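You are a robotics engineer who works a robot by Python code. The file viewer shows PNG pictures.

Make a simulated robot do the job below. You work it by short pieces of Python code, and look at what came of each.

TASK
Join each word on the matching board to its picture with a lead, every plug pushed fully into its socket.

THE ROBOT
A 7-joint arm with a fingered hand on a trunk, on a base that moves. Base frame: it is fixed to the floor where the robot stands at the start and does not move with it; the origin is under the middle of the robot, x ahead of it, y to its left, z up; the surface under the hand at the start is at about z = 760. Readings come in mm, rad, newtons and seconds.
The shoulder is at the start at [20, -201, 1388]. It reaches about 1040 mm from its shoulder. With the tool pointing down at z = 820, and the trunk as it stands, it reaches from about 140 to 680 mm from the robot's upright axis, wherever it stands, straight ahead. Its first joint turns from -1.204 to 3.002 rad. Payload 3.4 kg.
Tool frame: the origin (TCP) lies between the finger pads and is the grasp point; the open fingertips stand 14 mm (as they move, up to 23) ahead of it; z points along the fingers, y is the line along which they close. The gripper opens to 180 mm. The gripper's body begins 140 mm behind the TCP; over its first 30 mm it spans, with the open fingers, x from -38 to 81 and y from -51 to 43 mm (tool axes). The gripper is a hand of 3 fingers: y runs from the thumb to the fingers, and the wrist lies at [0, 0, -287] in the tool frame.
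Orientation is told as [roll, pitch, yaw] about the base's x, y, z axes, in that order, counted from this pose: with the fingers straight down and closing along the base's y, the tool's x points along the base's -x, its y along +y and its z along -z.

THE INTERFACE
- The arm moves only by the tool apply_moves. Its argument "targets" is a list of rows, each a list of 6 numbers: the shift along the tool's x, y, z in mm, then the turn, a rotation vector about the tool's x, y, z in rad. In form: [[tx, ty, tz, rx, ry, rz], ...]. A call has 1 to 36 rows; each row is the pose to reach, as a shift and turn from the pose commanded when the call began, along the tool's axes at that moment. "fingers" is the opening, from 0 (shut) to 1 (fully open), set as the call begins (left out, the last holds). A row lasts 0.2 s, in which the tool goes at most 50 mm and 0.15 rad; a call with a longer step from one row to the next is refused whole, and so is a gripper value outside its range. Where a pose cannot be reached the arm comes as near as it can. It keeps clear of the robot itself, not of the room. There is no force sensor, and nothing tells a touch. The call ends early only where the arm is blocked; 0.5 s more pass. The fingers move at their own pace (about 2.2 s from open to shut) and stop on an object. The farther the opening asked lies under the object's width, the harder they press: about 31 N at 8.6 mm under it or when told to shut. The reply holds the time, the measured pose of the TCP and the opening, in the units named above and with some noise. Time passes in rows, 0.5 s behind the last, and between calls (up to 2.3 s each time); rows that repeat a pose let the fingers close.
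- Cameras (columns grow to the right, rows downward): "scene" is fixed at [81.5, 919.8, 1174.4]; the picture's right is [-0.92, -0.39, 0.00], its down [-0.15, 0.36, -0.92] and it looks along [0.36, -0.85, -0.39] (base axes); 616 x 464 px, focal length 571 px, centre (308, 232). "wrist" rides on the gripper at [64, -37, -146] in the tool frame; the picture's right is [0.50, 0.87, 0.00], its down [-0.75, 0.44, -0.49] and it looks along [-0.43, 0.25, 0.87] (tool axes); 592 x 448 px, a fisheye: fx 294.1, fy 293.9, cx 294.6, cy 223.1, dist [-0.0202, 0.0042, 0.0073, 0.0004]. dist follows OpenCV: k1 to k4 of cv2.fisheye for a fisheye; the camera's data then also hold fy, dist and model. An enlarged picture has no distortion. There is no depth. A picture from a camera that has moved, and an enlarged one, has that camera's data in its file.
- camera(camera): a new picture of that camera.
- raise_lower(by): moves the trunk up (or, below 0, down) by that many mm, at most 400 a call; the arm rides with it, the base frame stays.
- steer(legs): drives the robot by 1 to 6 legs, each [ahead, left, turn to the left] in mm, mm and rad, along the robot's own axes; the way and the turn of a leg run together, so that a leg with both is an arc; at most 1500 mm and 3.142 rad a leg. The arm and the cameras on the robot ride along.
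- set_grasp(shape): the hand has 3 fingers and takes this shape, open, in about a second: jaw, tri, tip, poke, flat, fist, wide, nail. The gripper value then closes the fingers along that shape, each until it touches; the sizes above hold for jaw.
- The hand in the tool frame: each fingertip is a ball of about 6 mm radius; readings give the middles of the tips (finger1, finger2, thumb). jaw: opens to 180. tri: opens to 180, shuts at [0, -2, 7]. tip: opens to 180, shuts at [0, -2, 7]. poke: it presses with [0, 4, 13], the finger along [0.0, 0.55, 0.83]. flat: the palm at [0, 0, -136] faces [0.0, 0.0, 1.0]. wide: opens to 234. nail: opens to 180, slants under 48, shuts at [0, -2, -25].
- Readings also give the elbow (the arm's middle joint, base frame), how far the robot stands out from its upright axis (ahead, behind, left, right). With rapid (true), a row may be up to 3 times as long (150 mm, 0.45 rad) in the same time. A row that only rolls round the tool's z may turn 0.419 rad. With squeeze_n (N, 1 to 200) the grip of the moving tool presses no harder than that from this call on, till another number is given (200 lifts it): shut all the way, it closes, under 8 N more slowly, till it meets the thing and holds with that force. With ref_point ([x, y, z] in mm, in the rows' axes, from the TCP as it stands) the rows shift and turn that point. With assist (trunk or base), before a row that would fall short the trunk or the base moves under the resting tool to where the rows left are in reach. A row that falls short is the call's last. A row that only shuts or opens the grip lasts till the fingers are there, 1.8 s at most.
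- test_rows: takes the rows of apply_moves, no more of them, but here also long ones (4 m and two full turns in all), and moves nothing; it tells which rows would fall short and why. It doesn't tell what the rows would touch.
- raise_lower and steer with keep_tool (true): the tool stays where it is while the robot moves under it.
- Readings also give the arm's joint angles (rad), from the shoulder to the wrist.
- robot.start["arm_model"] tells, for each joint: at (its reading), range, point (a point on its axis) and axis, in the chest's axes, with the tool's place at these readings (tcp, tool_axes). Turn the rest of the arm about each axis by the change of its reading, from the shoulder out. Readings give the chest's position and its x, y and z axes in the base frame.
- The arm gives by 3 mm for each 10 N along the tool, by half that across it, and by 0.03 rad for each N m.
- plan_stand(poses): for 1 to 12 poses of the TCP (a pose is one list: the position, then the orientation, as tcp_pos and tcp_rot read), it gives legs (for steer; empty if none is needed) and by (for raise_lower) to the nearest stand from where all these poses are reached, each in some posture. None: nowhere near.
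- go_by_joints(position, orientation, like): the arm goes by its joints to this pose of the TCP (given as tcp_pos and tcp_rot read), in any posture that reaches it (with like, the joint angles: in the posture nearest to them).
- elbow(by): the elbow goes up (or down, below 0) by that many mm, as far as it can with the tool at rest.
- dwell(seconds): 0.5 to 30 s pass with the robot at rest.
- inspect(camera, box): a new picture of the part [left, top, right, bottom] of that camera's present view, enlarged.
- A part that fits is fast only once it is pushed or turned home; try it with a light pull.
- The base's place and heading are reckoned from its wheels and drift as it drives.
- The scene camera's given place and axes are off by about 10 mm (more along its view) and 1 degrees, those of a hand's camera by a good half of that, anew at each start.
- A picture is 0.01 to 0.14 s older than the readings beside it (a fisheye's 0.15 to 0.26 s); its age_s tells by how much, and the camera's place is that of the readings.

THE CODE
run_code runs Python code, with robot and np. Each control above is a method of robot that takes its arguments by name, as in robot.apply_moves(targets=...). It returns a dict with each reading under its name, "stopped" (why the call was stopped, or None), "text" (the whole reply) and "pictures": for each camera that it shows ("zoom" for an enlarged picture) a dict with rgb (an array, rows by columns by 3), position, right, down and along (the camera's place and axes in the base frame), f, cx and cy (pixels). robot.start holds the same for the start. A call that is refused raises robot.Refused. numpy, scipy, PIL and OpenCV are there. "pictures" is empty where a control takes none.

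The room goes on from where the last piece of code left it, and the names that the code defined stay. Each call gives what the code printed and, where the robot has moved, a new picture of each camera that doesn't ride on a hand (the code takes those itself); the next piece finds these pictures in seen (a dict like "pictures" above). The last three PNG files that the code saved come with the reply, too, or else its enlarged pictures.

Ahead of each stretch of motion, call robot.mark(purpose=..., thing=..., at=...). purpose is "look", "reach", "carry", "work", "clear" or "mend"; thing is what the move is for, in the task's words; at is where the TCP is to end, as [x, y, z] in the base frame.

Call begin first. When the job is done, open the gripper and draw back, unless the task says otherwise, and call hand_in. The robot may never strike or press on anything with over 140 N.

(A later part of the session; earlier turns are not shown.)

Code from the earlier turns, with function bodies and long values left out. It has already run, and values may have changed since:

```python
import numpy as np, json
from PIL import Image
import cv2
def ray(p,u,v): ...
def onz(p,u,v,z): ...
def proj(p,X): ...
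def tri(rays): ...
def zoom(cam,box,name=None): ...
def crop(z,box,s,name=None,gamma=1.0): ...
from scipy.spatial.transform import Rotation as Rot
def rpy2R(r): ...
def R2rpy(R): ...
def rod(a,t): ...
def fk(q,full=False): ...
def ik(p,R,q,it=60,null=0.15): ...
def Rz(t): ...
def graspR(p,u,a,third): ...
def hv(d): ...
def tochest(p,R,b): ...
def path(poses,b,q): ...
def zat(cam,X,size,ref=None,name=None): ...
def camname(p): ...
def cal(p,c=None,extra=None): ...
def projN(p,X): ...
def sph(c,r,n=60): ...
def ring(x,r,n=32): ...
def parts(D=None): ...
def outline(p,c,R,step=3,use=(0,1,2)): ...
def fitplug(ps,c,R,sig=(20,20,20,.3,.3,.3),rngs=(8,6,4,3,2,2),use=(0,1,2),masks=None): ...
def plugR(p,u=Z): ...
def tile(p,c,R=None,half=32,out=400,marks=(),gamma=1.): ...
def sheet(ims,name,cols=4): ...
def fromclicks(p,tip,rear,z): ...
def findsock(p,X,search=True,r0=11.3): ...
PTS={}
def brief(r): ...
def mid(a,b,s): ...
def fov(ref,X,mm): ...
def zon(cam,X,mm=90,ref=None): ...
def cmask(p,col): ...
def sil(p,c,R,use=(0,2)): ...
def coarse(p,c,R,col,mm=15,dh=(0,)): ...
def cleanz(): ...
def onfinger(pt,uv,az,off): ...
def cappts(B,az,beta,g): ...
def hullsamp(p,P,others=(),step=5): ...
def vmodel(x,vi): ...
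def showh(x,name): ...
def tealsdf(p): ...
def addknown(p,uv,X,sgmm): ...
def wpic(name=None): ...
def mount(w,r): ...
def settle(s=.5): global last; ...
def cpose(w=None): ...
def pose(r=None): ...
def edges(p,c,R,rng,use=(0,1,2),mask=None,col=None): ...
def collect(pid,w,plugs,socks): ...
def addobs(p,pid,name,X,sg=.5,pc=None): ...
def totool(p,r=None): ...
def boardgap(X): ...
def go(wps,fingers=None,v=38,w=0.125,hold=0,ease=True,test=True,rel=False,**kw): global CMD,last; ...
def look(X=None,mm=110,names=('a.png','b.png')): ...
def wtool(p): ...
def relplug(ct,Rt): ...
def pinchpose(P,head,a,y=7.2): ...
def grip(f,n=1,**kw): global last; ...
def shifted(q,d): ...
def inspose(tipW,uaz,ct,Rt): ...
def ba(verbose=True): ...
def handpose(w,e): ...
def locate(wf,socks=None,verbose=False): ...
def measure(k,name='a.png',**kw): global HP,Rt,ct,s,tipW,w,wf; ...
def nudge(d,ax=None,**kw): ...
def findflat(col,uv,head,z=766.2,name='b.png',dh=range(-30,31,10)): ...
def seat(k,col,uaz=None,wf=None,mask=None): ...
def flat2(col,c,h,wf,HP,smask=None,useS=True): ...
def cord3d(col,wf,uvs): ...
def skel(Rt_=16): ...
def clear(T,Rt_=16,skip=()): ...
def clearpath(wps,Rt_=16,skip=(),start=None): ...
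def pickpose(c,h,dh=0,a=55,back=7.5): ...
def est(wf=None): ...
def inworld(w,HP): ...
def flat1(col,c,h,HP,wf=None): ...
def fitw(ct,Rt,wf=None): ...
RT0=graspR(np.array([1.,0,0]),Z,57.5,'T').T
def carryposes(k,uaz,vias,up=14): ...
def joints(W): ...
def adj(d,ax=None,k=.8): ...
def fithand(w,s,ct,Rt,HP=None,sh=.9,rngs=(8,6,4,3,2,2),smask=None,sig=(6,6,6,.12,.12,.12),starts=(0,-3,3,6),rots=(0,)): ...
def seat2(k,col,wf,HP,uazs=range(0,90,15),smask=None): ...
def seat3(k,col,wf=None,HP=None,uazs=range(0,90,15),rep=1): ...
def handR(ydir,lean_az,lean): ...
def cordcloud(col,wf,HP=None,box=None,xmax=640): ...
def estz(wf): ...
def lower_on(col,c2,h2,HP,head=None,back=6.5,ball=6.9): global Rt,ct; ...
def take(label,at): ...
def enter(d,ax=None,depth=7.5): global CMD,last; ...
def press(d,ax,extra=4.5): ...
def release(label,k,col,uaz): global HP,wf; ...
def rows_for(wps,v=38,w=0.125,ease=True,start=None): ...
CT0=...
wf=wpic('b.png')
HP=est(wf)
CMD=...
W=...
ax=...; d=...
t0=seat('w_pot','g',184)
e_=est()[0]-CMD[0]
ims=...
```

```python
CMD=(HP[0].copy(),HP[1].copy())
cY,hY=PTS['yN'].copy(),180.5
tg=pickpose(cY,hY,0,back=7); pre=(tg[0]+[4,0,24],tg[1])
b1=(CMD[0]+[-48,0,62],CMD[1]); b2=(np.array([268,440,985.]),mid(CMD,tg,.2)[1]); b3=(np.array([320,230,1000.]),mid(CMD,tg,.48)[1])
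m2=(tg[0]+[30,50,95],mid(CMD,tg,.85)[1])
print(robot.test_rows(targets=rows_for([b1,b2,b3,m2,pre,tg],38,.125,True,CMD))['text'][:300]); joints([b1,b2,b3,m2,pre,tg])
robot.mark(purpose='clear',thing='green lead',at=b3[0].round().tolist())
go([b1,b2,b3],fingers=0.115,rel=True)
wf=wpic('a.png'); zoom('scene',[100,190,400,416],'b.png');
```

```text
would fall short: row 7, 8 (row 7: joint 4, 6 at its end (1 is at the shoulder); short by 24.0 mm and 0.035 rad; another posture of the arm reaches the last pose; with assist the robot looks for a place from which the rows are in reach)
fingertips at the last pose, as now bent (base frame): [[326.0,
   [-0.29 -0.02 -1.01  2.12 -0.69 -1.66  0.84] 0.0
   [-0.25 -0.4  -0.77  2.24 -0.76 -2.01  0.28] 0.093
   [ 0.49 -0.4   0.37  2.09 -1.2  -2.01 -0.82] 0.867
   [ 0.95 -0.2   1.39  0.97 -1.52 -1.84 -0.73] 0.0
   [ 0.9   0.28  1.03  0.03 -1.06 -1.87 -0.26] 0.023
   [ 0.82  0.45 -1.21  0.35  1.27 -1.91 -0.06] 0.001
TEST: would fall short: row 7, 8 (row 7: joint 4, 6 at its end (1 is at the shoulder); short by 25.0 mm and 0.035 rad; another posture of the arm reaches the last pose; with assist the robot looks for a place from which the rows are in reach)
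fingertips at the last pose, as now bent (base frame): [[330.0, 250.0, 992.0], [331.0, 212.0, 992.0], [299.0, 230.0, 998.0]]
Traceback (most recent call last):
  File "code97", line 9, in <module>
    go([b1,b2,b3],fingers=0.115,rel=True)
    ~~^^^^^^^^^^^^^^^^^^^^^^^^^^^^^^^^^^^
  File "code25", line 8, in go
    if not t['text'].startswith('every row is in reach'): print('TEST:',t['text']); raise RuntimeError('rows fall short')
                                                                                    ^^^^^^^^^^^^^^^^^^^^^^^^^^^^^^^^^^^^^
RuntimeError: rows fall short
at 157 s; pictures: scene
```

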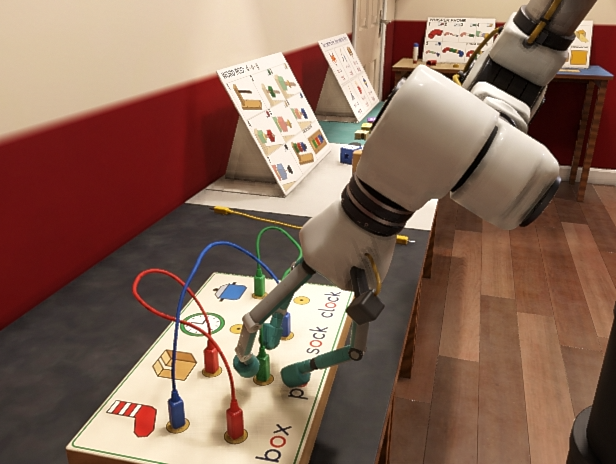

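```python
for x2,f2,x3,z3 in ((290,.25,400,1005),(300,.3,420,1005),(310,.33,430,1000)):
    b1=(CMD[0]+[-45,0,60],mid(CMD,tg,.04)[1]); b2=(np.array([x2,462,985.]),mid(CMD,tg,f2)[1]); b3=(np.array([x3,280,z3]),mid(CMD,tg,.52)[1])
    m2=(tg[0]+[40,60,100],mid(CMD,tg,.85)[1])
    print(x2,robot.test_rows(targets=rows_for([b1,b2,b3,m2,pre,tg],38,.125,True,CMD))['text'][:200])
```

```text
290 every row is in reach
fingertips at the last pose, as now bent (base frame): [[326.0, -12.0, 766.0], [326.0, -50.0, 766.0], [308.0, -31.0, 792.0]]
300 every row is in reach
fingertips at the last pose, as now bent (base frame): [[326.0, -12.0, 766.0], [326.0, -50.0, 766.0], [308.0, -31.0, 792.0]]
310 every row is in reach
fingertips at the last pose, as now bent (base frame): [[326.0, -12.0, 766.0], [326.0, -50.0, 766.0], [308.0, -31.0, 792.0]]
at 157 s; pictures: scene
```

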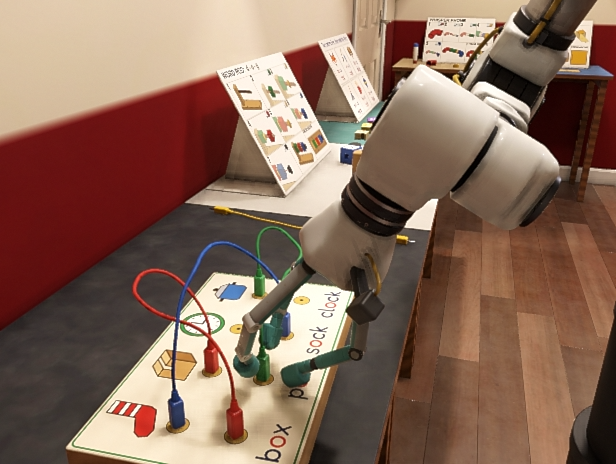

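```python
b1=(CMD[0]+[-45,0,60],mid(CMD,tg,.04)[1]); b2=(np.array([290,462,990.]),mid(CMD,tg,.25)[1]); b3=(np.array([400,270,1005.]),mid(CMD,tg,.52)[1])
m2=(tg[0]+[40,60,100],mid(CMD,tg,.85)[1])
robot.mark(purpose='clear',thing='green lead',at=b3[0].round().tolist())
go([b1,b2,b3],fingers=0.115,rel=True,v=34)
wf=wpic('a.png'); zoom('scene',[100,190,400,416],'b.png');
```

```text
t 160.8 pos [399.3, 270.6, 1004.9] rot [-0.253, -0.013, -1.55] w 21.1 tips [[14.6, 8.4, 6.4], [-14.5, 7.8, 7.1], [-0.1, -16.9, 6.5]] q [1.173, 0.82, -1.34, 2.07, 1.538, -1.728, 1.297] stopped None
   cam pose [ 399.54  269.86 1006.1 ] err [-0.46 -0.14  1.1 ] [ 0.01 -0.23 -0.01] rows 14
at 161 s; pictures: scene, a.png, b.png
```

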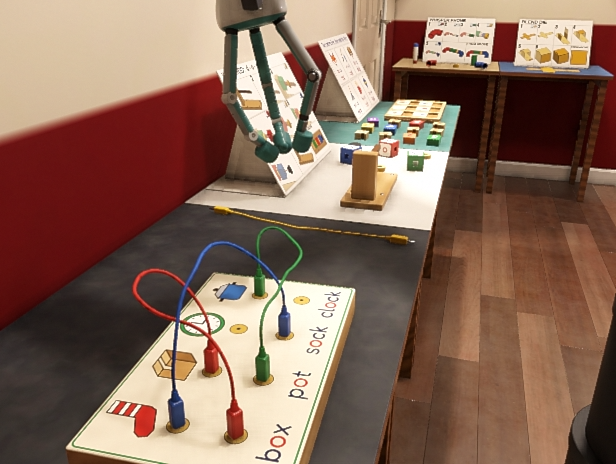

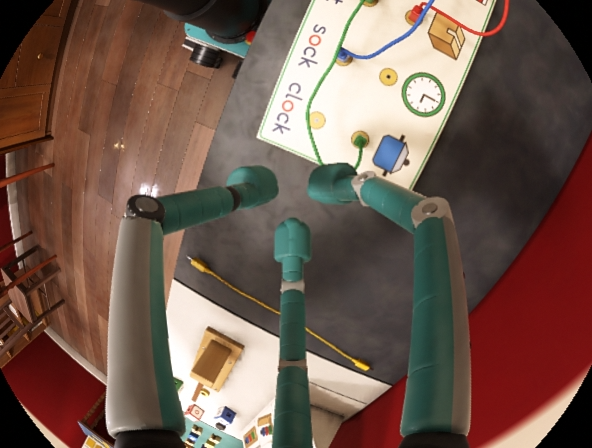

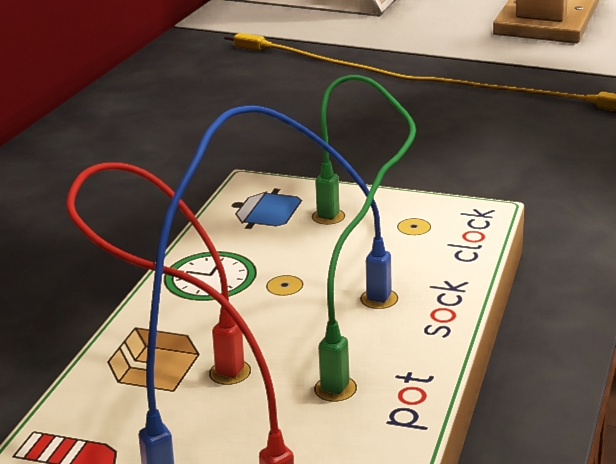

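```python
cord3d('g',wf,[(360,12),(348,32),(338,54),(325,76),(314,96),(309,115),(311,136),(317,157),(358,163),(361,152)])
cord3d('b',wf,[(362,57),(385,48),(405,36),(420,20),(430,5)])
print(clearpath([m2,pre]),clear(tg)); 
K=skel(); X=tg[0]+K[:,:3]@tg[1].T; print('min y of hand',(X[:,1]-K[:,3]).min())
robot.mark(purpose='reach',thing='yellow lead, first plug',at=tg[0].round().tolist())
go([m2,pre],rel=True,hold=1)
wf=wpic('b.png')
HP=est(wf); c2,h2,R2,t1=flat1('y',cY,hY,HP,wf); print(c2-cY)
s=zon('scene',cY+[10,0,10],110); sheet([t1,tile(cal(s),cY,plugR(hv(hY)),45,600,gamma=.7)],'a.png')
```

```text
(360, 12) [[376.0, 374.0, 1037.0], [373.0, 379.0, 1019.0], [358.0, 401.0, 944.0], [344.0, 422.0, 870.0]]
(348, 32) [[372.0, 368.0, 1012.0], [359.0, 383.0, 940.0], [346.0, 397.0, 871.0]]
(338, 54) [[374.0, 356.0, 1010.0], [361.0, 365.0, 930.0], [351.0, 371.0, 876.0]]
(325, 76) [[383.0, 341.0, 1062.0], [378.0, 342.0, 1028.0], [377.0, 342.0, 1022.0], [375.0, 342.0, 1010.0], [359.0, 345.0, 914.0], [353.0, 346.0, 875.0]]
(314, 96) [[384.0, 333.0, 1060.0], [383.0, 333.0, 1055.0], [383.0, 332.0, 1052.0], [381.0, 332.0, 1040.0], [380.0, 332.0, 1037.0], [377.0, 330.0, 1015.0], [358.0, 324.0, 895.0], [354.0, 323.0, 874.0]]
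(309, 115) [[385.0, 325.0, 1051.0], [383.0, 324.0, 1042.0], [379.0, 320.0, 1011.0], [361.0, 305.0, 880.0], [360.0, 304.0, 871.0]]
(311, 136) [[390.0, 319.0, 1052.0], [390.0, 319.0, 1050.0], [388.0, 316.0, 1037.0], [388.0, 316.0, 1033.0], [386.0, 311.0, 1010.0], [374.0, 288.0, 877.0], [372.0, 284.0, 856.0]]
(317, 157) [[396.0, 315.0, 1057.0], [396.0, 313.0, 1050.0], [395.0, 306.0, 1019.0], [395.0, 304.0, 1011.0], [394.0, 301.0, 998.0], [390.0, 274.0, 878.0], [389.0, 264.0, 832.0]]
(358, 163) [[415.0, 312.0, 1001.0], [426.0, 293.0, 882.0], [435.0, 278.0, 787.0]]
(361, 152) [[412.0, 319.0, 1003.0], [423.0, 302.0, 872.0], [429.0, 293.0, 797.0]]
(362, 57) [[373.0, 380.0, 887.0]]
(385, 48) [[386.0, 395.0, 907.0]]
(405, 36) [[394.0, 411.0, 921.0], [393.0, 427.0, 866.0]]
(420, 20) [[397.0, 427.0, 931.0]]
(430, 5) [[396.0, 441.0, 936.0]]
{'table': 24.0} {'table': 0.0}
min y of hand -89.75185103704936
t 164.5 pos [329.0, -30.2, 804.7] rot [-0.956, 0.001, -1.559] w 21.1 tips [[14.6, 8.4, 6.4], [-14.5, 7.8, 7.1], [-0.1, -16.9, 6.5]] q [0.908, 0.667, -1.496, 0.778, 1.607, -1.901, 0.182] stopped None
   cam pose [329.9  -29.39 804.36] err [1.62 1.76 3.17] [ 0.04 -0.22  0.08] rows 13
flat [313.91 -30.16 766.1 ] -179.4 {'n': [112], 'rms': np.float64(0.4415980220298871)} pinch in plug [-13.76  -0.44  28.32]
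[-1.52  1.07 -0.06]
at 164 s; pictures: scene, b.png, a.png
```

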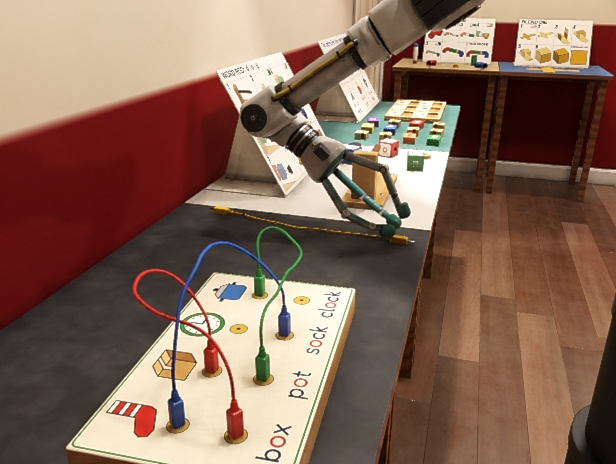

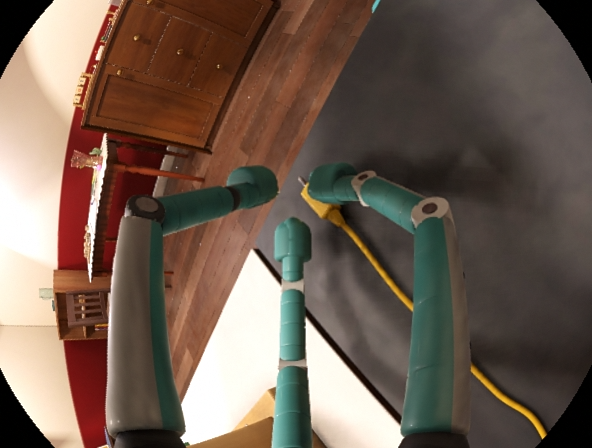

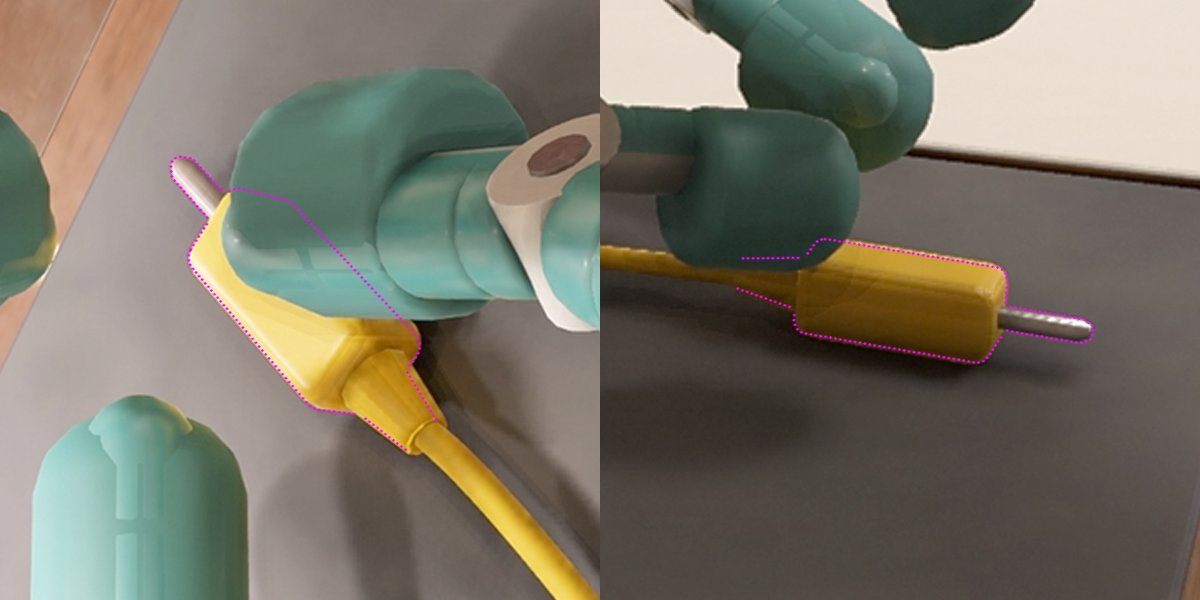

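```python
print(robot.test_rows(targets=rows_for([(CMD[0]+[-7,0,-30],CMD[1])],8,.1,False,CMD))['text'][:100])
pp,t1=lower_on('y',c2,h2,HP,180.5,back=6.6); ims=[t1]
if abs(pp[1])<2.2 and -10.2<pp[0]<-2 and pp[2]<2.6:
    take('yellow lead, first plug to the word clock',PTS['w_clock']+[-8,-6,48])
    w=zon('wrist',pose()[0],110); s=zon('scene',pose()[0]+[-5,0,-10],100)
    ct,Rt,im2,_=fithand(w,s,CT0,RT0,est(),sh=.7,starts=(0,-3,3),rots=(0,-4,4)); ims+=im2
sheet(ims,'a.png',3)
```

```text
every row is in reach
fingertips at the last pose, as now bent (base frame): [[322.0, -16.0, 762.0],
t 166.2 pos [321.9, -30.1, 777.0] rot [-0.959, 0.001, -1.564] w 21.7 tips [[14.2, 5.8, 6.8], [-15.2, 6.1, 7.8], [-0.1, -16.9, 6.5]] q [0.888, 0.541, -1.555, 0.532, 1.614, -1.85, 0.056] stopped None
   cam pose [324.03 -29.64 776.6 ] err [2.84 1.79 2.86] [ 0.08 -0.25  0.05] rows 6
flat [314.82 -30.55 766.1 ] 179.9 {'n': [128], 'rms': np.float64(0.5042015268861543)} pinch in plug [-6.3  -0.69  0.61]
t 167.7 pos [322.5, -29.9, 774.6] rot [-0.959, 0.003, -1.562] w 12.7 tips [[11.6, 3.0, 6.2], [-10.1, 4.4, 5.8], [0.1, -6.4, 4.3]] q [0.887, 0.541, -1.553, 0.536, 1.614, -1.85, 0.058] stopped None
t 168.8 pos [323.8, -31.4, 794.7] rot [-0.958, -0.002, -1.561] w 12.7 tips [[9.9, 3.5, 6.3], [-10.1, 4.4, 5.8], [0.0, -5.1, 3.9]] q [0.904, 0.654, -1.534, 0.752, 1.63, -1.873, 0.166] stopped None
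   cam pose [322.76 -31.59 795.39] err [ 1.57 -0.15  1.65] [-0.03 -0.27  0.13] rows 3
fit {'pinch_in_plug': [-5.2, -0.4, -1.5], 'p_tool': [0.001, -0.541, 0.841], 'a': 57.3} tip [ -0.39 -13.03  35.54] n [65, 77] scores [99, 100, 99, 99, 100, 100, 100, 97, 99] shift [ 0.21  0.43 -0.05]
at 169 s; pictures: scene, a.png
```

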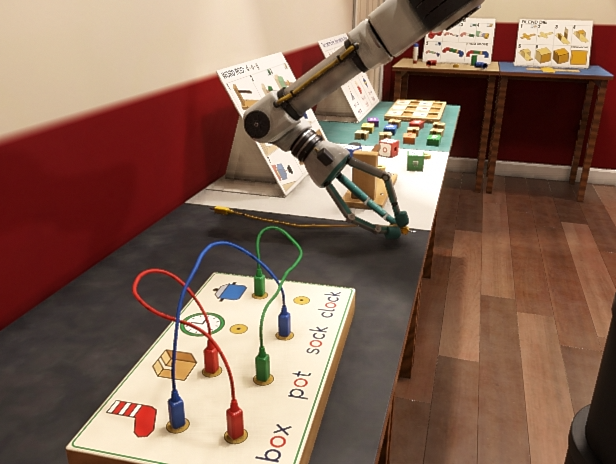

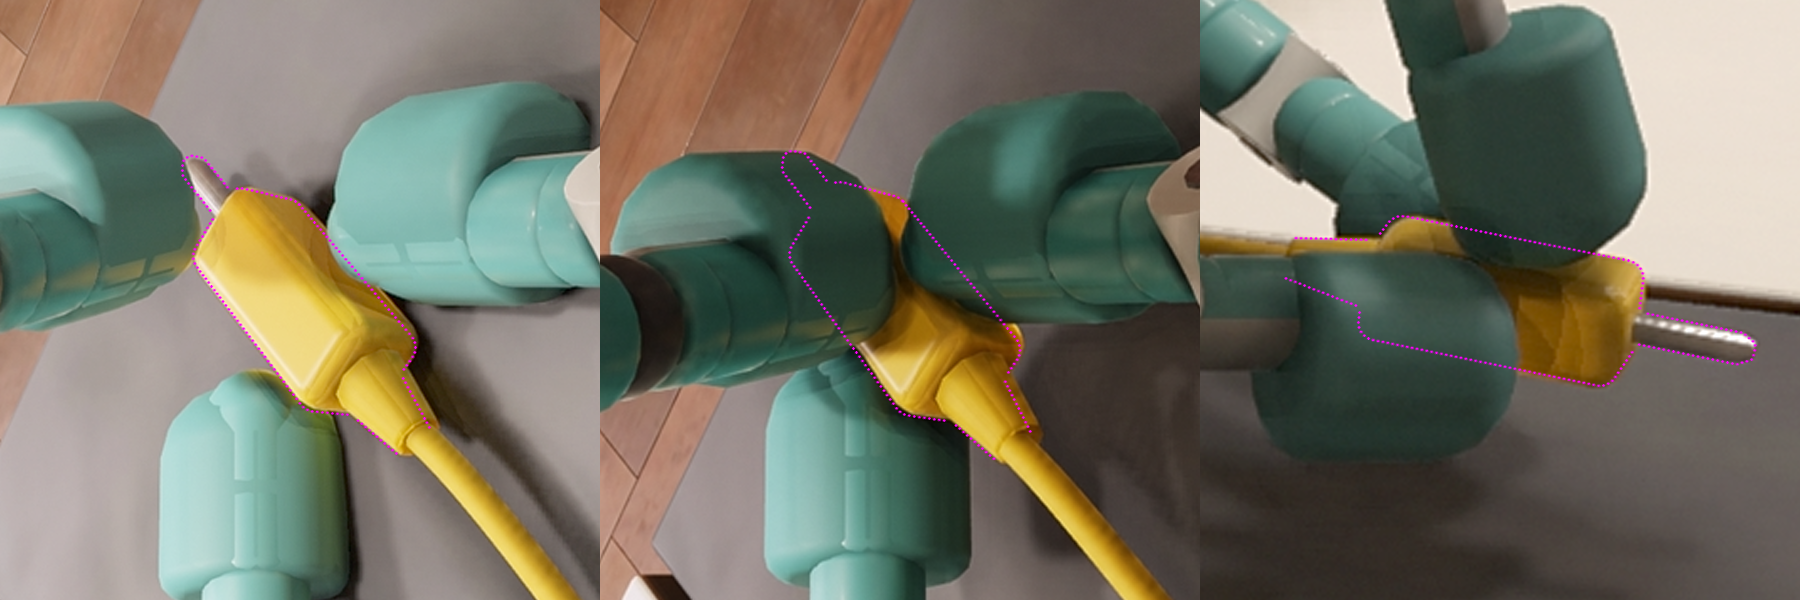

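```python
CMD=est()
W=carryposes('w_clock',208,[(CMD[0]+[25,15,45],.15),([385,130,872],.62),([345,245,864],.97)],10)
print(clearpath(W,11),clear((W[-1][0]+[0,0,-26],W[-1][1]),11))
t=robot.test_rows(targets=rows_for(W+[(W[-1][0]+[0,0,-32],W[-1][1])],34,.12,True,CMD))['text']; print(t[:200]); assert t.startswith('every row')
robot.mark(purpose='carry',thing='yellow lead, first plug to the word clock',at=W[-1][0].round().tolist())
go(W,v=32,w=.12,rel=True,hold=2)
d,ax=measure('w_clock',starts=(0,-3,3),rots=(0,-5,5)); Image.fromarray(wf['rgb']).save('b.png')
```

```text
{'table': 25.5, 'board': 28.5, 'p_pot': 41.7, 'w_sock': 52.2} {'board': 2.5, 'table': 42.1, 'w_sock': 44.4, 'p_pot': 41.6}
every row is in reach
fingertips at the last pose, as now bent (base frame): [[357.0, 304.0, 811.0], [366.0, 287.0, 811.0], [354.0, 292.0, 808.0]]
t 173.4 pos [354.9, 293.0, 846.1] rot [0.57, -0.004, -1.083] w 11.0 tips [[9.9, 3.5, 6.3], [-9.7, 4.9, 6.4], [0.3, -5.3, 6.2]] q [0.454, 1.054, -1.55, 2.274, -0.07, -1.011, 1.236] stopped None
   cam pose [354.2  291.63 845.82] err [-0.89 -0.67 -0.8 ] [-0.    0.12 -0.23] rows 18
located by ['w_clock', 'w_sock', 'p_clock', 'w_pot'] corr [ 1.83 -0.04 -1.84] max res 0.4
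fit {'pinch_in_plug': [-4.3, -0.0, -0.8], 'p_tool': [0.0, -0.481, 0.877], 'a': 61.2} tip [ -0.03 -10.    36.43] n [54, 54] scores [59, 57, 69, 57, 57, 57, 69, 50, 69] shift [-0.07  0.12 -0.07]
tip-socket [ 0.91  2.85 12.1 ] axis deg [3.43 1.91] HP-CMD [-1.56  1.1   1.22]
at 173 s; pictures: scene, a.png, b.png
```

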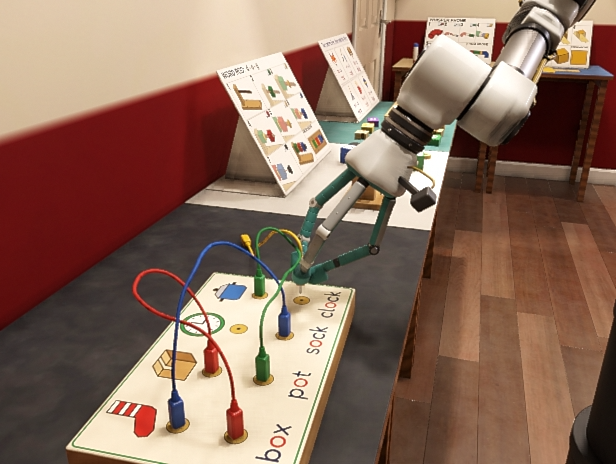

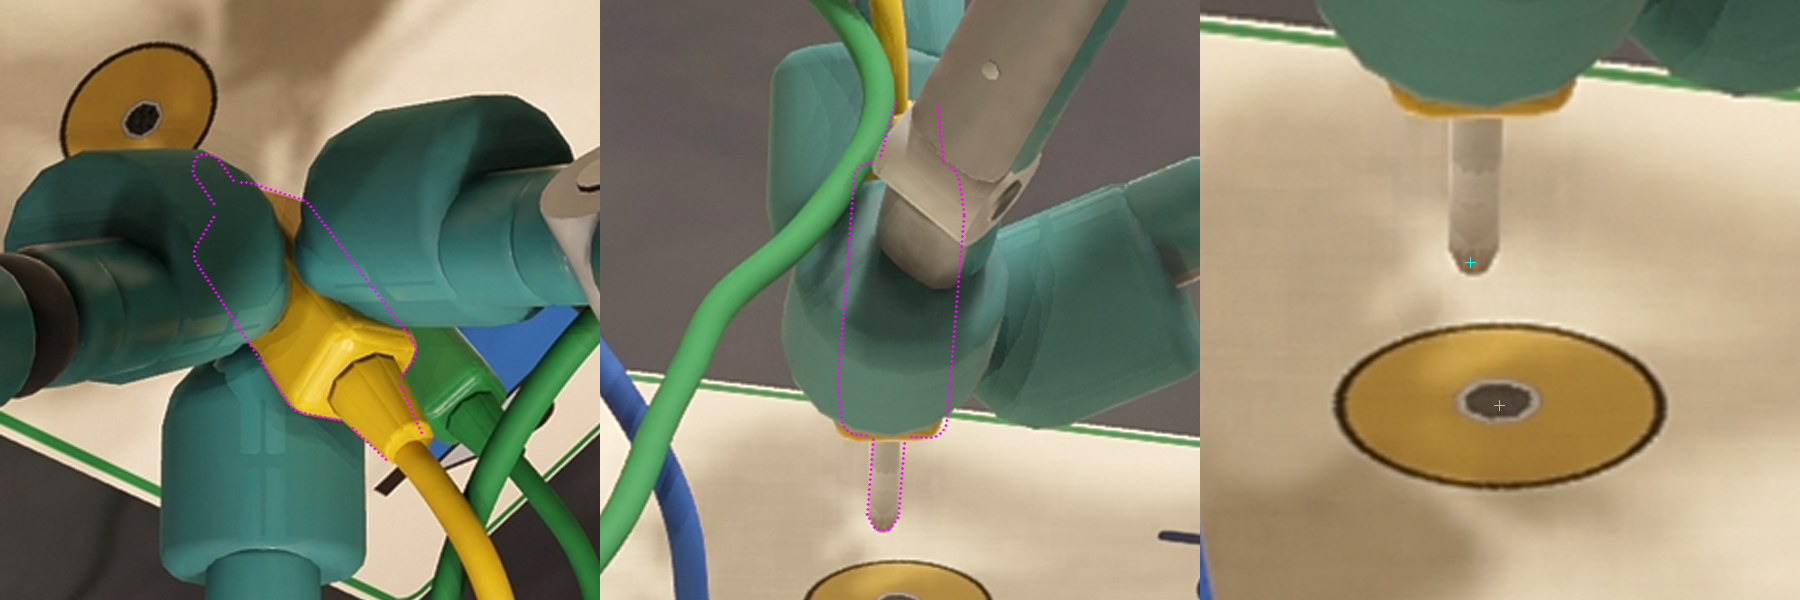

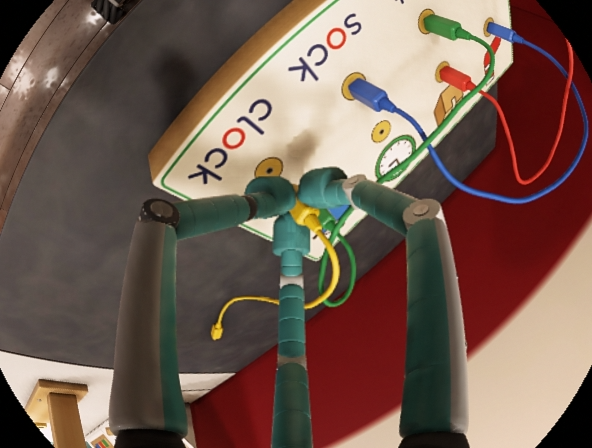

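```python
robot.mark(purpose='work',thing='yellow lead, first plug into the socket of the word clock',at=(CMD[0]+[0,-3,-30]).round().tolist())
go([adj([-d[0]*.9-.3,-d[1]*.9,3.8-d[2]],ax,.45)],v=5,w=.05,rel=True,ease=False,test=False,hold=2)
d,ax=measure('w_clock',starts=(0,-2,2),rots=(0,-3,3))
```

```text
t 174.2 pos [354.7, 291.3, 837.3] rot [0.539, 0.002, -1.084] w 12.0 tips [[9.9, 3.5, 6.3], [-9.7, 4.9, 6.4], [0.3, -5.3, 6.2]] q [0.468, 1.045, -1.552, 2.258, -0.023, -1.014, 1.215] stopped None
   cam pose [352.85 290.36 837.34] err [-2.09  0.07 -1.31] [ 0.09  0.22 -0.04] rows 4
located by ['w_clock', 'w_sock', 'p_clock', 'w_pot'] corr [1.4  1.51 1.  ] max res 1.5
fit {'pinch_in_plug': [-5.2, -0.5, -0.2], 'p_tool': [0.012, -0.537, 0.844], 'a': 57.5} tip [ -0.07 -11.85  36.33] n [65, 59] scores [78, 78, 60, 78, 78, 78, 61, 78, 60] shift [-0.1   0.18 -0.11]
tip-socket [ 0.15 -1.53  1.71] axis deg [-1.68 -0.12] HP-CMD [ 0.24  0.06 -0.01]
at 174 s; pictures: scene, a.png
```

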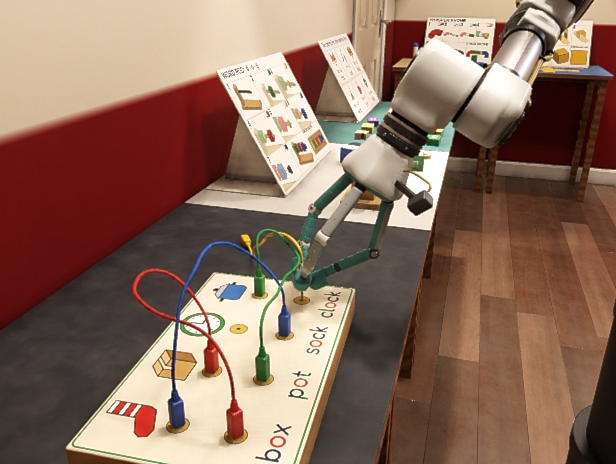

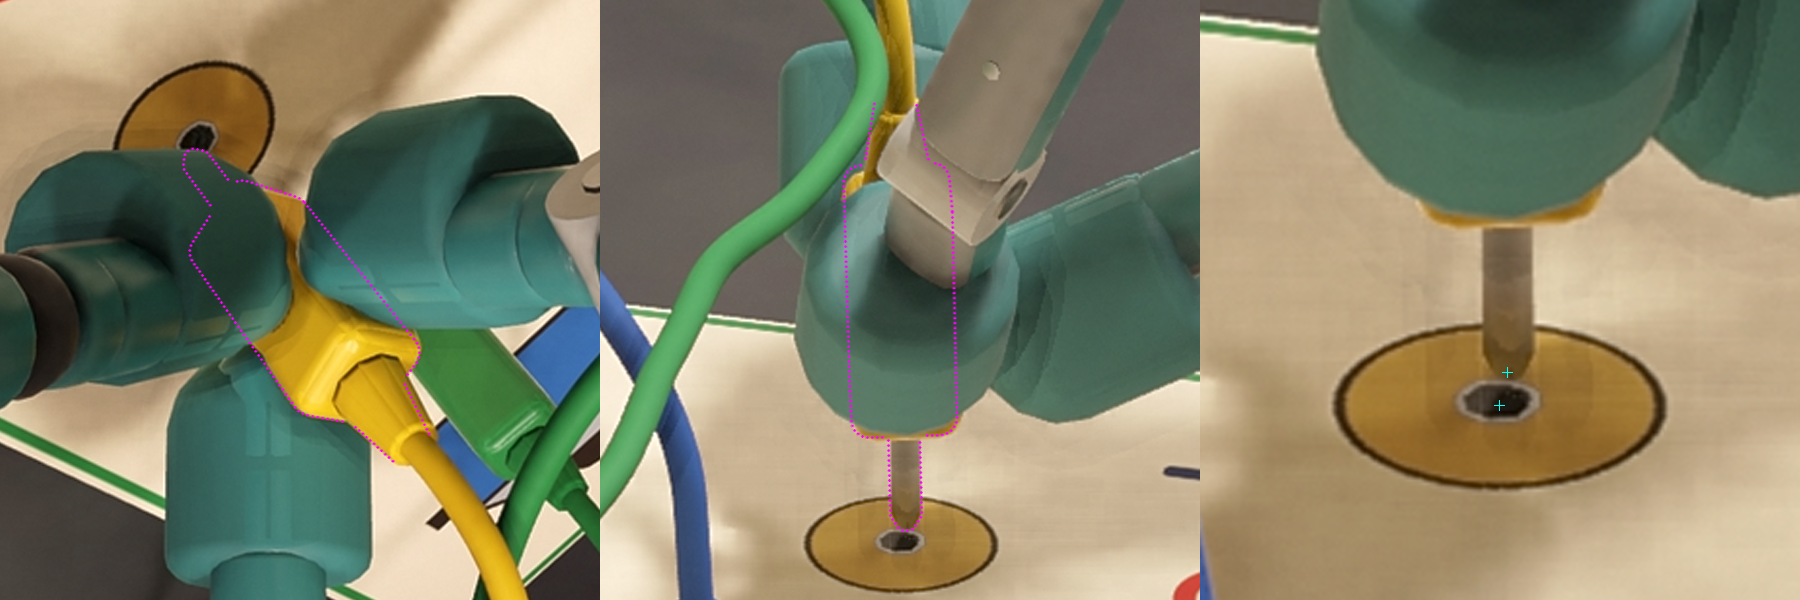

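```python
enter(d)
d,ax=measure('w_clock',starts=(0,-2),rots=(0,-3,3))
```

```text
t 175.6 pos [354.9, 292.7, 831.8] rot [0.542, 0.002, -1.085] w 10.7 tips [[9.2, 5.0, 5.7], [-9.7, 4.9, 6.4], [0.3, -5.3, 6.2]] q [0.459, 1.035, -1.55, 2.239, -0.03, -1.004, 1.216] stopped None
located by ['w_sock', 'p_clock', 'w_pot', 'p_box'] corr [ 0.62  0.12 -0.44] max res 0.4
fit {'pinch_in_plug': [-6.0, -1.3, 1.2], 'p_tool': [0.038, -0.554, 0.832], 'a': 56.3} tip [ -0.02 -11.68  37.35] n [64, 52] scores [77, 77, 77, 56, 55, 77] shift [-0.02  0.03 -0.02]
tip-socket [ 0.15  0.09 -4.62] axis deg [-3.42  0.8 ] HP-CMD [-0.2  -0.26  3.64]
at 176 s; pictures: scene, a.png
```

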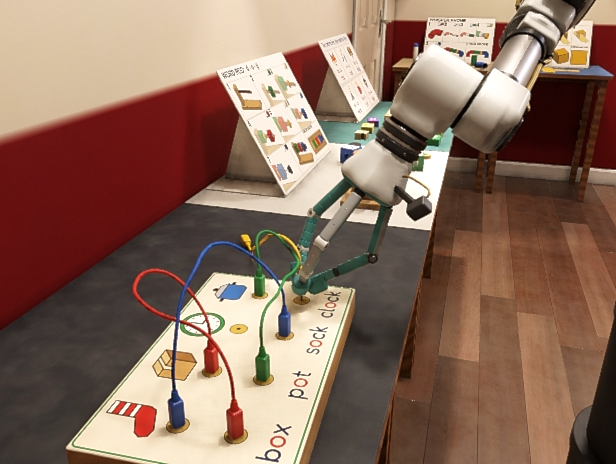

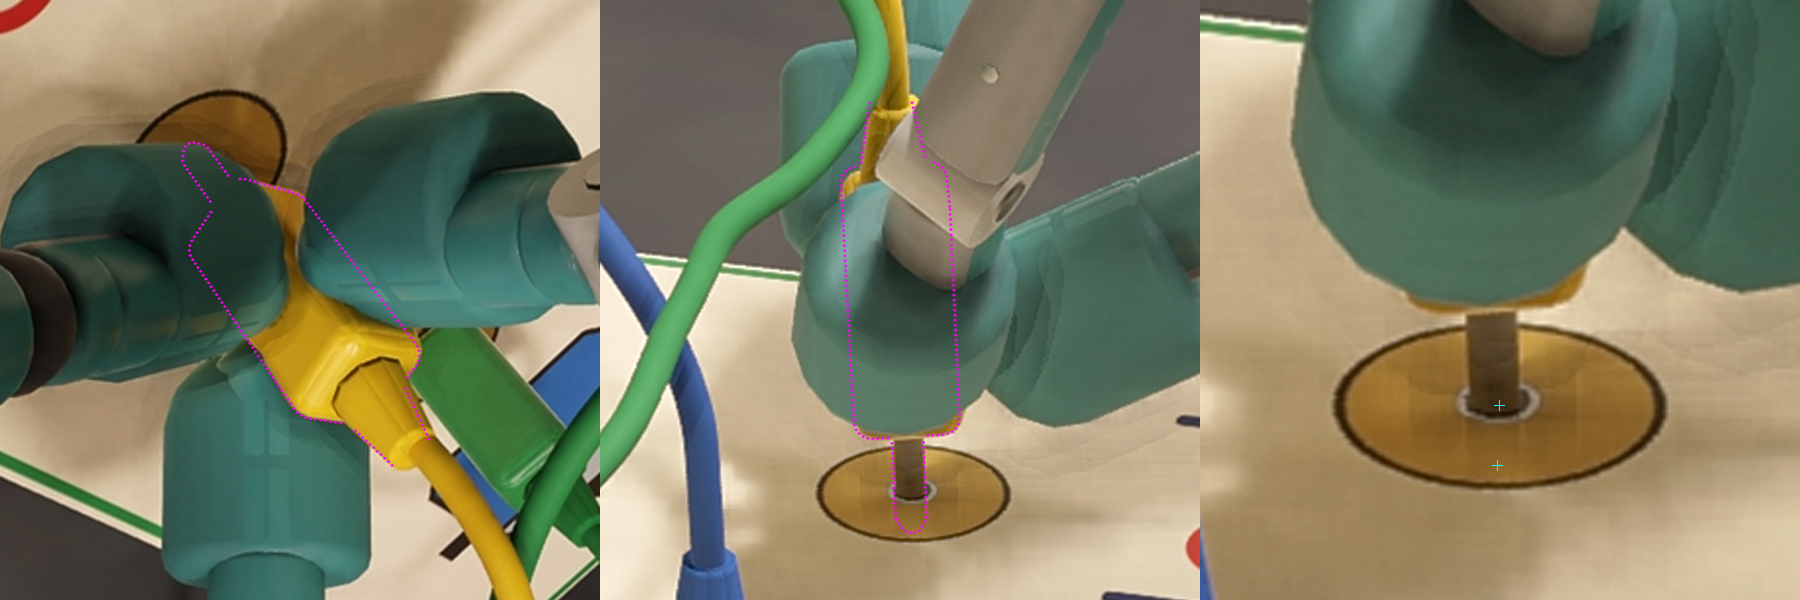

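```python
press(d,ax,6)
im=seat('w_clock','y',208); print(est()[0]-CMD[0]); sheet([im],'a.png',1)
```

```text
t 176.9 pos [354.4, 293.6, 820.7] rot [0.55, 0.0, -1.084] w 11.3 tips [[8.7, 6.1, 5.6], [-10.9, 5.6, 5.9], [0.1, -4.2, 4.3]] q [0.438, 1.023, -1.546, 2.204, -0.061, -0.977, 1.229] stopped None
   cam pose [353.42 291.48 821.72] err [ 0.06 -0.68  7.65] [ 0.36 -0.43 -0.22] rows 6
w_clock gap under body 0.25 xy [0.12 0.05] tilt [-3.25 -1.24] {'n': [27], 'rms': np.float64(0.4687988240316955)}
[0.55 0.38 7.15]
at 177 s; pictures: scene, a.png
```

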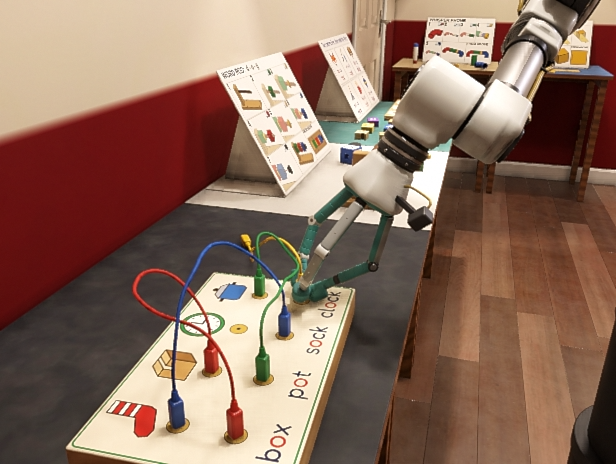

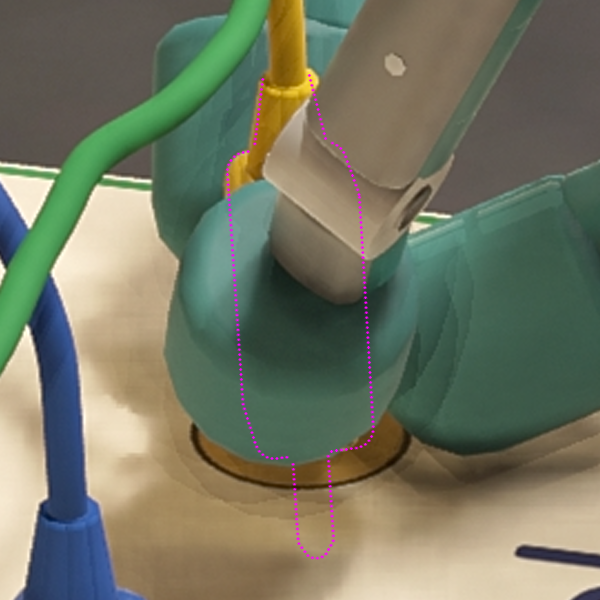

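```python
ims=release('yellow lead, first plug','w_clock','y',208); sheet(ims,'a.png',2)
```

```text
t 178.3 pos [350.2, 291.4, 826.6] rot [0.539, 0.002, -1.084] w 30.5 tips [[18.9, 11.6, 6.9], [-18.7, 10.9, 7.3], [0.1, -20.9, 7.7]] q [0.438, 1.035, -1.545, 2.236, -0.049, -1.0, 1.222] stopped None
   cam pose [348.21 290.21 827.43] err [-3.38 -1.01 -0.63] [ 0.12  0.18 -0.23] rows 5
located by ['w_clock', 'w_sock', 'p_clock', 'w_pot', 'p_box'] corr [0.53 0.53 0.86] max res 0.4
[-2.19 -0.94 -0.53]
  ring [-0.01 -0.03] 62 0.05 10.7
  ring [ 0.03 -0.01] 66 0.03 10.72
w_clock gap 0.09 xy [0.02 0.19] tilt [-1.76 -0.37] score 111
at 178 s; pictures: scene, a.png
```

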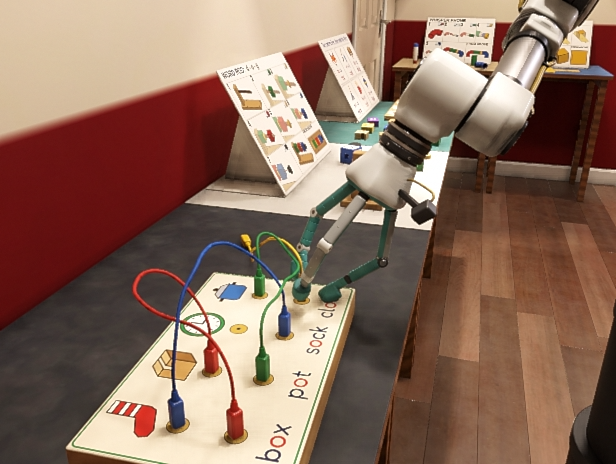

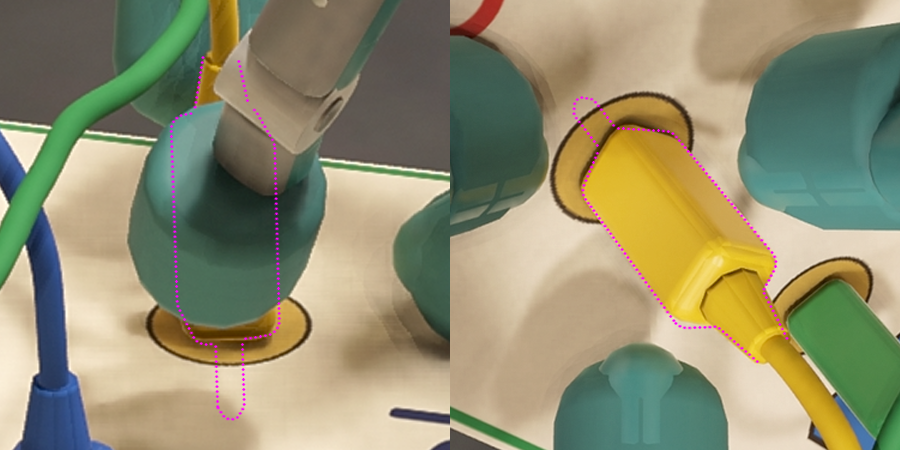

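```python
c2,h2=findflat('y',(247,241),-55)
z=robot.inspect(camera='scene',box=[200,200,340,305])['pictures']
from PIL import Image
zz=z['zoom']; Image.fromarray(zz['rgb']).save('c.png')
Image.fromarray(wf['rgb']).save('d.png')
```

```text
flat [566.01  87.99 766.2 ] -48.1 0.73 {'n': [63], 'rms': np.float64(0.47552643955641233)}
at 178 s; pictures: b.png, c.png, d.png
```

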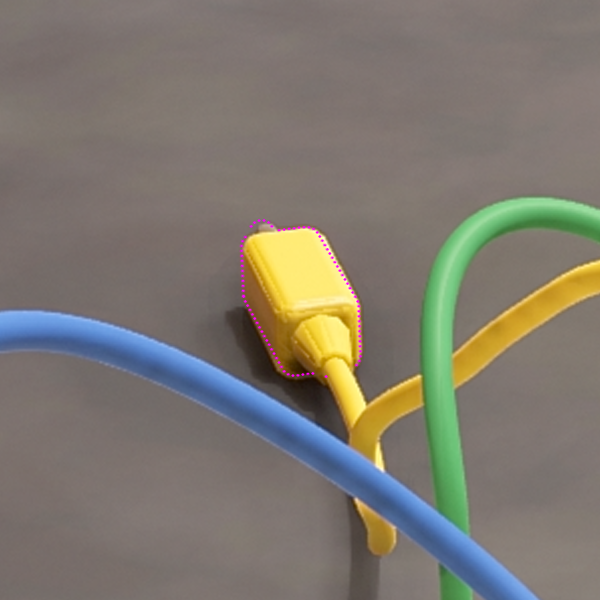

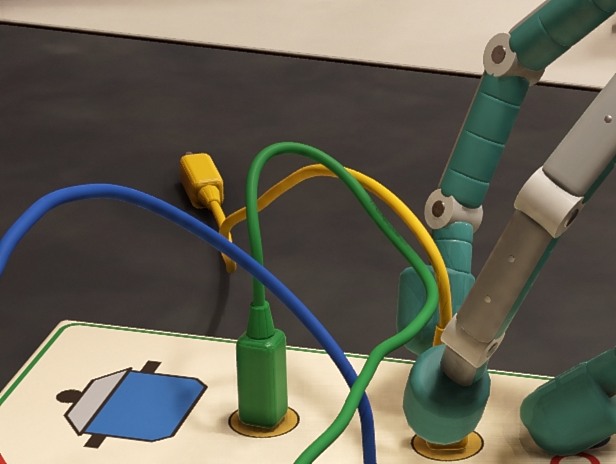

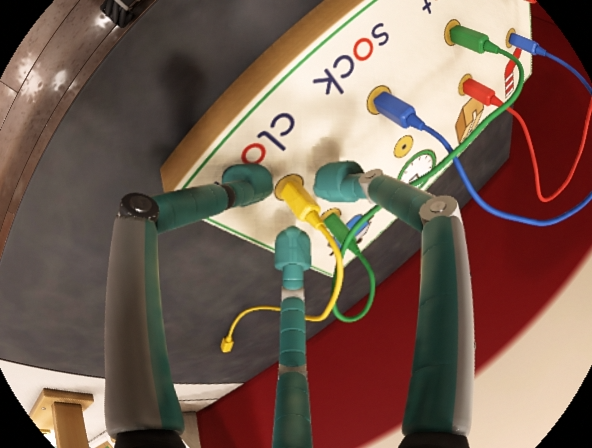

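```python
CMD_keep=CMD
CMD=(HP[0].copy(),HP[1].copy())
for dh in (0,-10,10):
    tg=pickpose(c2,h2,dh,back=7); print(dh,tg[0],clear(tg))
tg=pickpose(c2,h2,0,back=7); pre=(tg[0]+[0,0,24],tg[1])
b1=(CMD[0]-60*CMD[1][:,2]+[0,-4,15],CMD[1]); print(b1[0])
b2=(np.array([400,215,925.]),mid(CMD,tg,.45)[1]); b3=(tg[0]+[-35,25,100],mid(CMD,tg,.88)[1])
W=[b1,b2,b3,pre]
print(clearpath(W,11)); joints(W)
print(np.degrees(np.linalg.norm(Rot.from_matrix(tg[1]@CMD[1].T).as_rotvec())))
print(robot.test_rows(targets=rows_for(W,38,.125,True,CMD))['text'])
for u in (-20,-35,-50,-65):
    T=inspose(PTS['p_clock']+[0,0,-14],u,CT0,RT0); print(u,clear(T,11))
```

```text
0 [560.1   94.57 777.19] {'board': 53.2, 'table': 0.0, 'p_pot': 43.7, 'w_clock': 54.5}
-10 [560.35  94.76 777.19] {'board': 46.1, 'table': 0.0, 'p_pot': 38.1}
10 [559.88  94.33 777.19] {'table': 0.0, 'w_clock': 58.7}
[322.22 271.75 894.01]
{'board': 17.9, 'table': 26.1, 'w_sock': 52.4, 'p_pot': 51.8, 'w_clock': -1.1}
   [ 0.05  1.11 -1.13  2.46 -0.01 -1.09  1.03] 0.0
   [ 0.7   0.92 -1.4   2.36  0.49 -1.74  0.19] 0.0
   [ 0.62  0.74 -1.38  1.83  0.07 -1.75 -0.81] 0.0
   [ 0.26  0.46 -0.9   1.41 -0.45 -1.44 -1.28] 0.0
126.53783574823196
every row is in reach
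fingertips at the last pose, as now bent (base frame): [[548.0, 83.0, 790.0], [577.0, 109.0, 790.0], [575.0, 82.0, 816.0]]
-20 {'board': 7.7, 'table': 47.3, 'p_box': 51.9, 'w_sock': 39.7, 'p_pot': 40.0, 'w_clock': 58.2}
-35 {'board': 7.7, 'table': 47.3, 'p_box': 59.3, 'w_sock': 33.3, 'p_pot': 44.2, 'w_clock': 54.8}
-50 {'board': 7.7, 'table': 47.3, 'w_sock': 26.0, 'p_pot': 25.9, 'w_clock': 54.7}
-65 {'board': 7.7, 'table': 47.3, 'w_sock': 19.1, 'p_pot': 5.3, 'w_clock': 58.4}
at 178 s; pictures: scene
```

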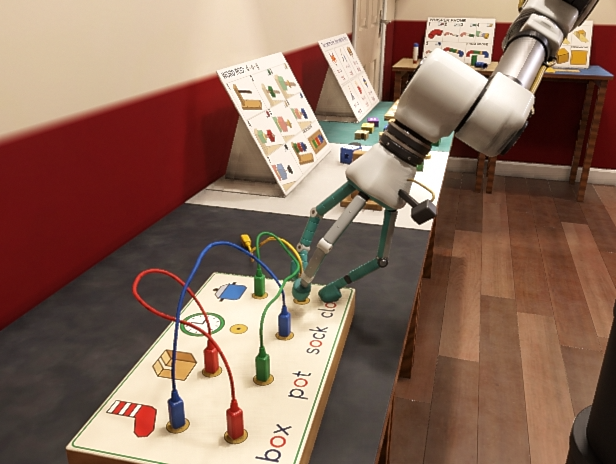

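```python
robot.mark(purpose='reach',thing='yellow lead, second plug',at=tg[0].round().tolist())
go(W,fingers=0.115,rel=True,hold=1)
wf=wpic(); HP=est(wf); c2n,h,R2,t1=flat1('y',c2,h2,HP,wf); print(c2n,h,HP[0]-CMD[0]); 
Image.fromarray(wf['rgb']).save('d.png'); sheet([t1],'a.png',1)
```

```text
t 183.2 pos [563.2, 94.1, 801.4] rot [-0.962, 0.005, 0.731] w 20.4 tips [[13.3, 7.9, 6.6], [-15.0, 8.6, 7.7], [-0.2, -17.0, 7.0]] q [1.042, 0.614, -2.135, 1.539, 0.272, -1.518, -0.579] stopped None
   cam pose [562.69  95.03 802.52] err [2.6  0.46 1.33] [-0.33  0.17 -0.05] rows 23
flat [565.23  88.57 766.1 ] -46.2 {'n': [88], 'rms': np.float64(0.5156784181679154)} pinch in plug [-4.05  2.19 25.79]
[565.23  88.57 766.1 ] -46.20311289041344 [ 2.85 -0.    0.77]
at 183 s; pictures: scene, d.png, a.png
```

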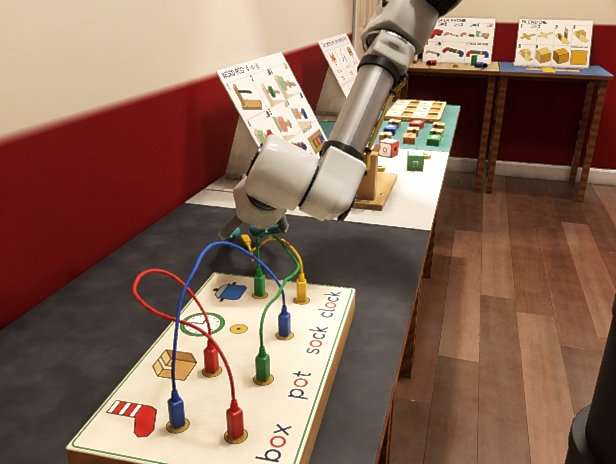

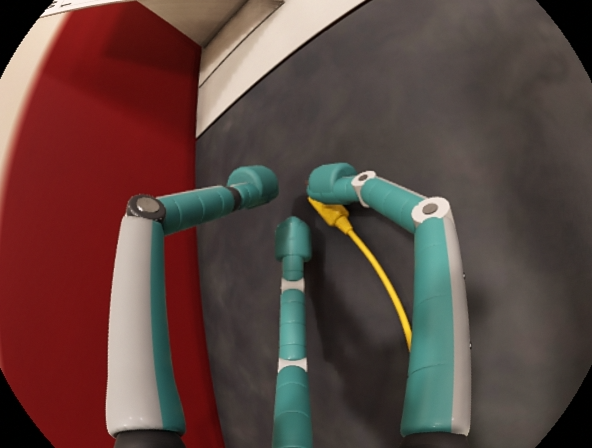

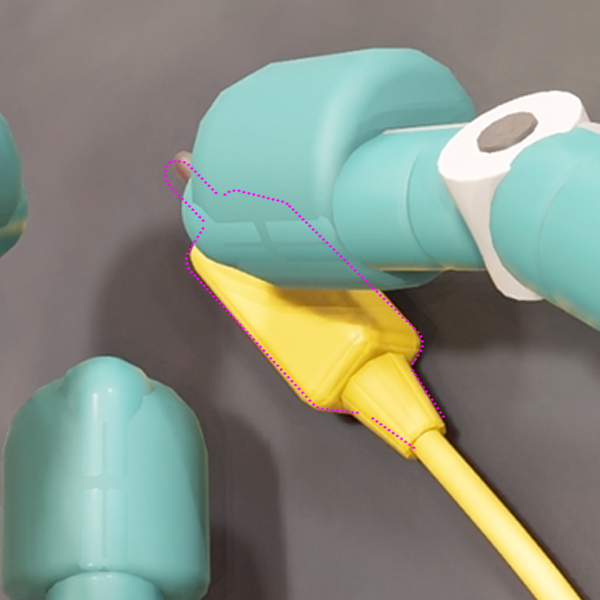

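```python
c2,h2=c2n,h
pp,t1=lower_on('y',c2,h2,HP,back=6.8); print(pp); sheet([t1],'a.png',1)
```

```text
t 184.6 pos [558.6, 92.6, 777.8] rot [-0.962, -0.003, 0.763] w 20.4 tips [[13.3, 7.9, 6.6], [-15.0, 8.6, 7.7], [-0.2, -17.0, 7.0]] q [1.005, 0.6, -2.152, 1.491, 0.23, -1.473, -0.559] stopped None
   cam pose [558.03  95.73 779.16] err [1.64 0.91 2.85] [-0.26  0.09 -0.3 ] rows 6
flat [562.69  88.22 766.1 ] -49.2 {'n': [137], 'rms': np.float64(0.44637691771062377)} pinch in plug [-5.5   0.67  2.3 ]
[-5.5   0.67  2.3 ]
at 185 s; pictures: scene, a.png
```

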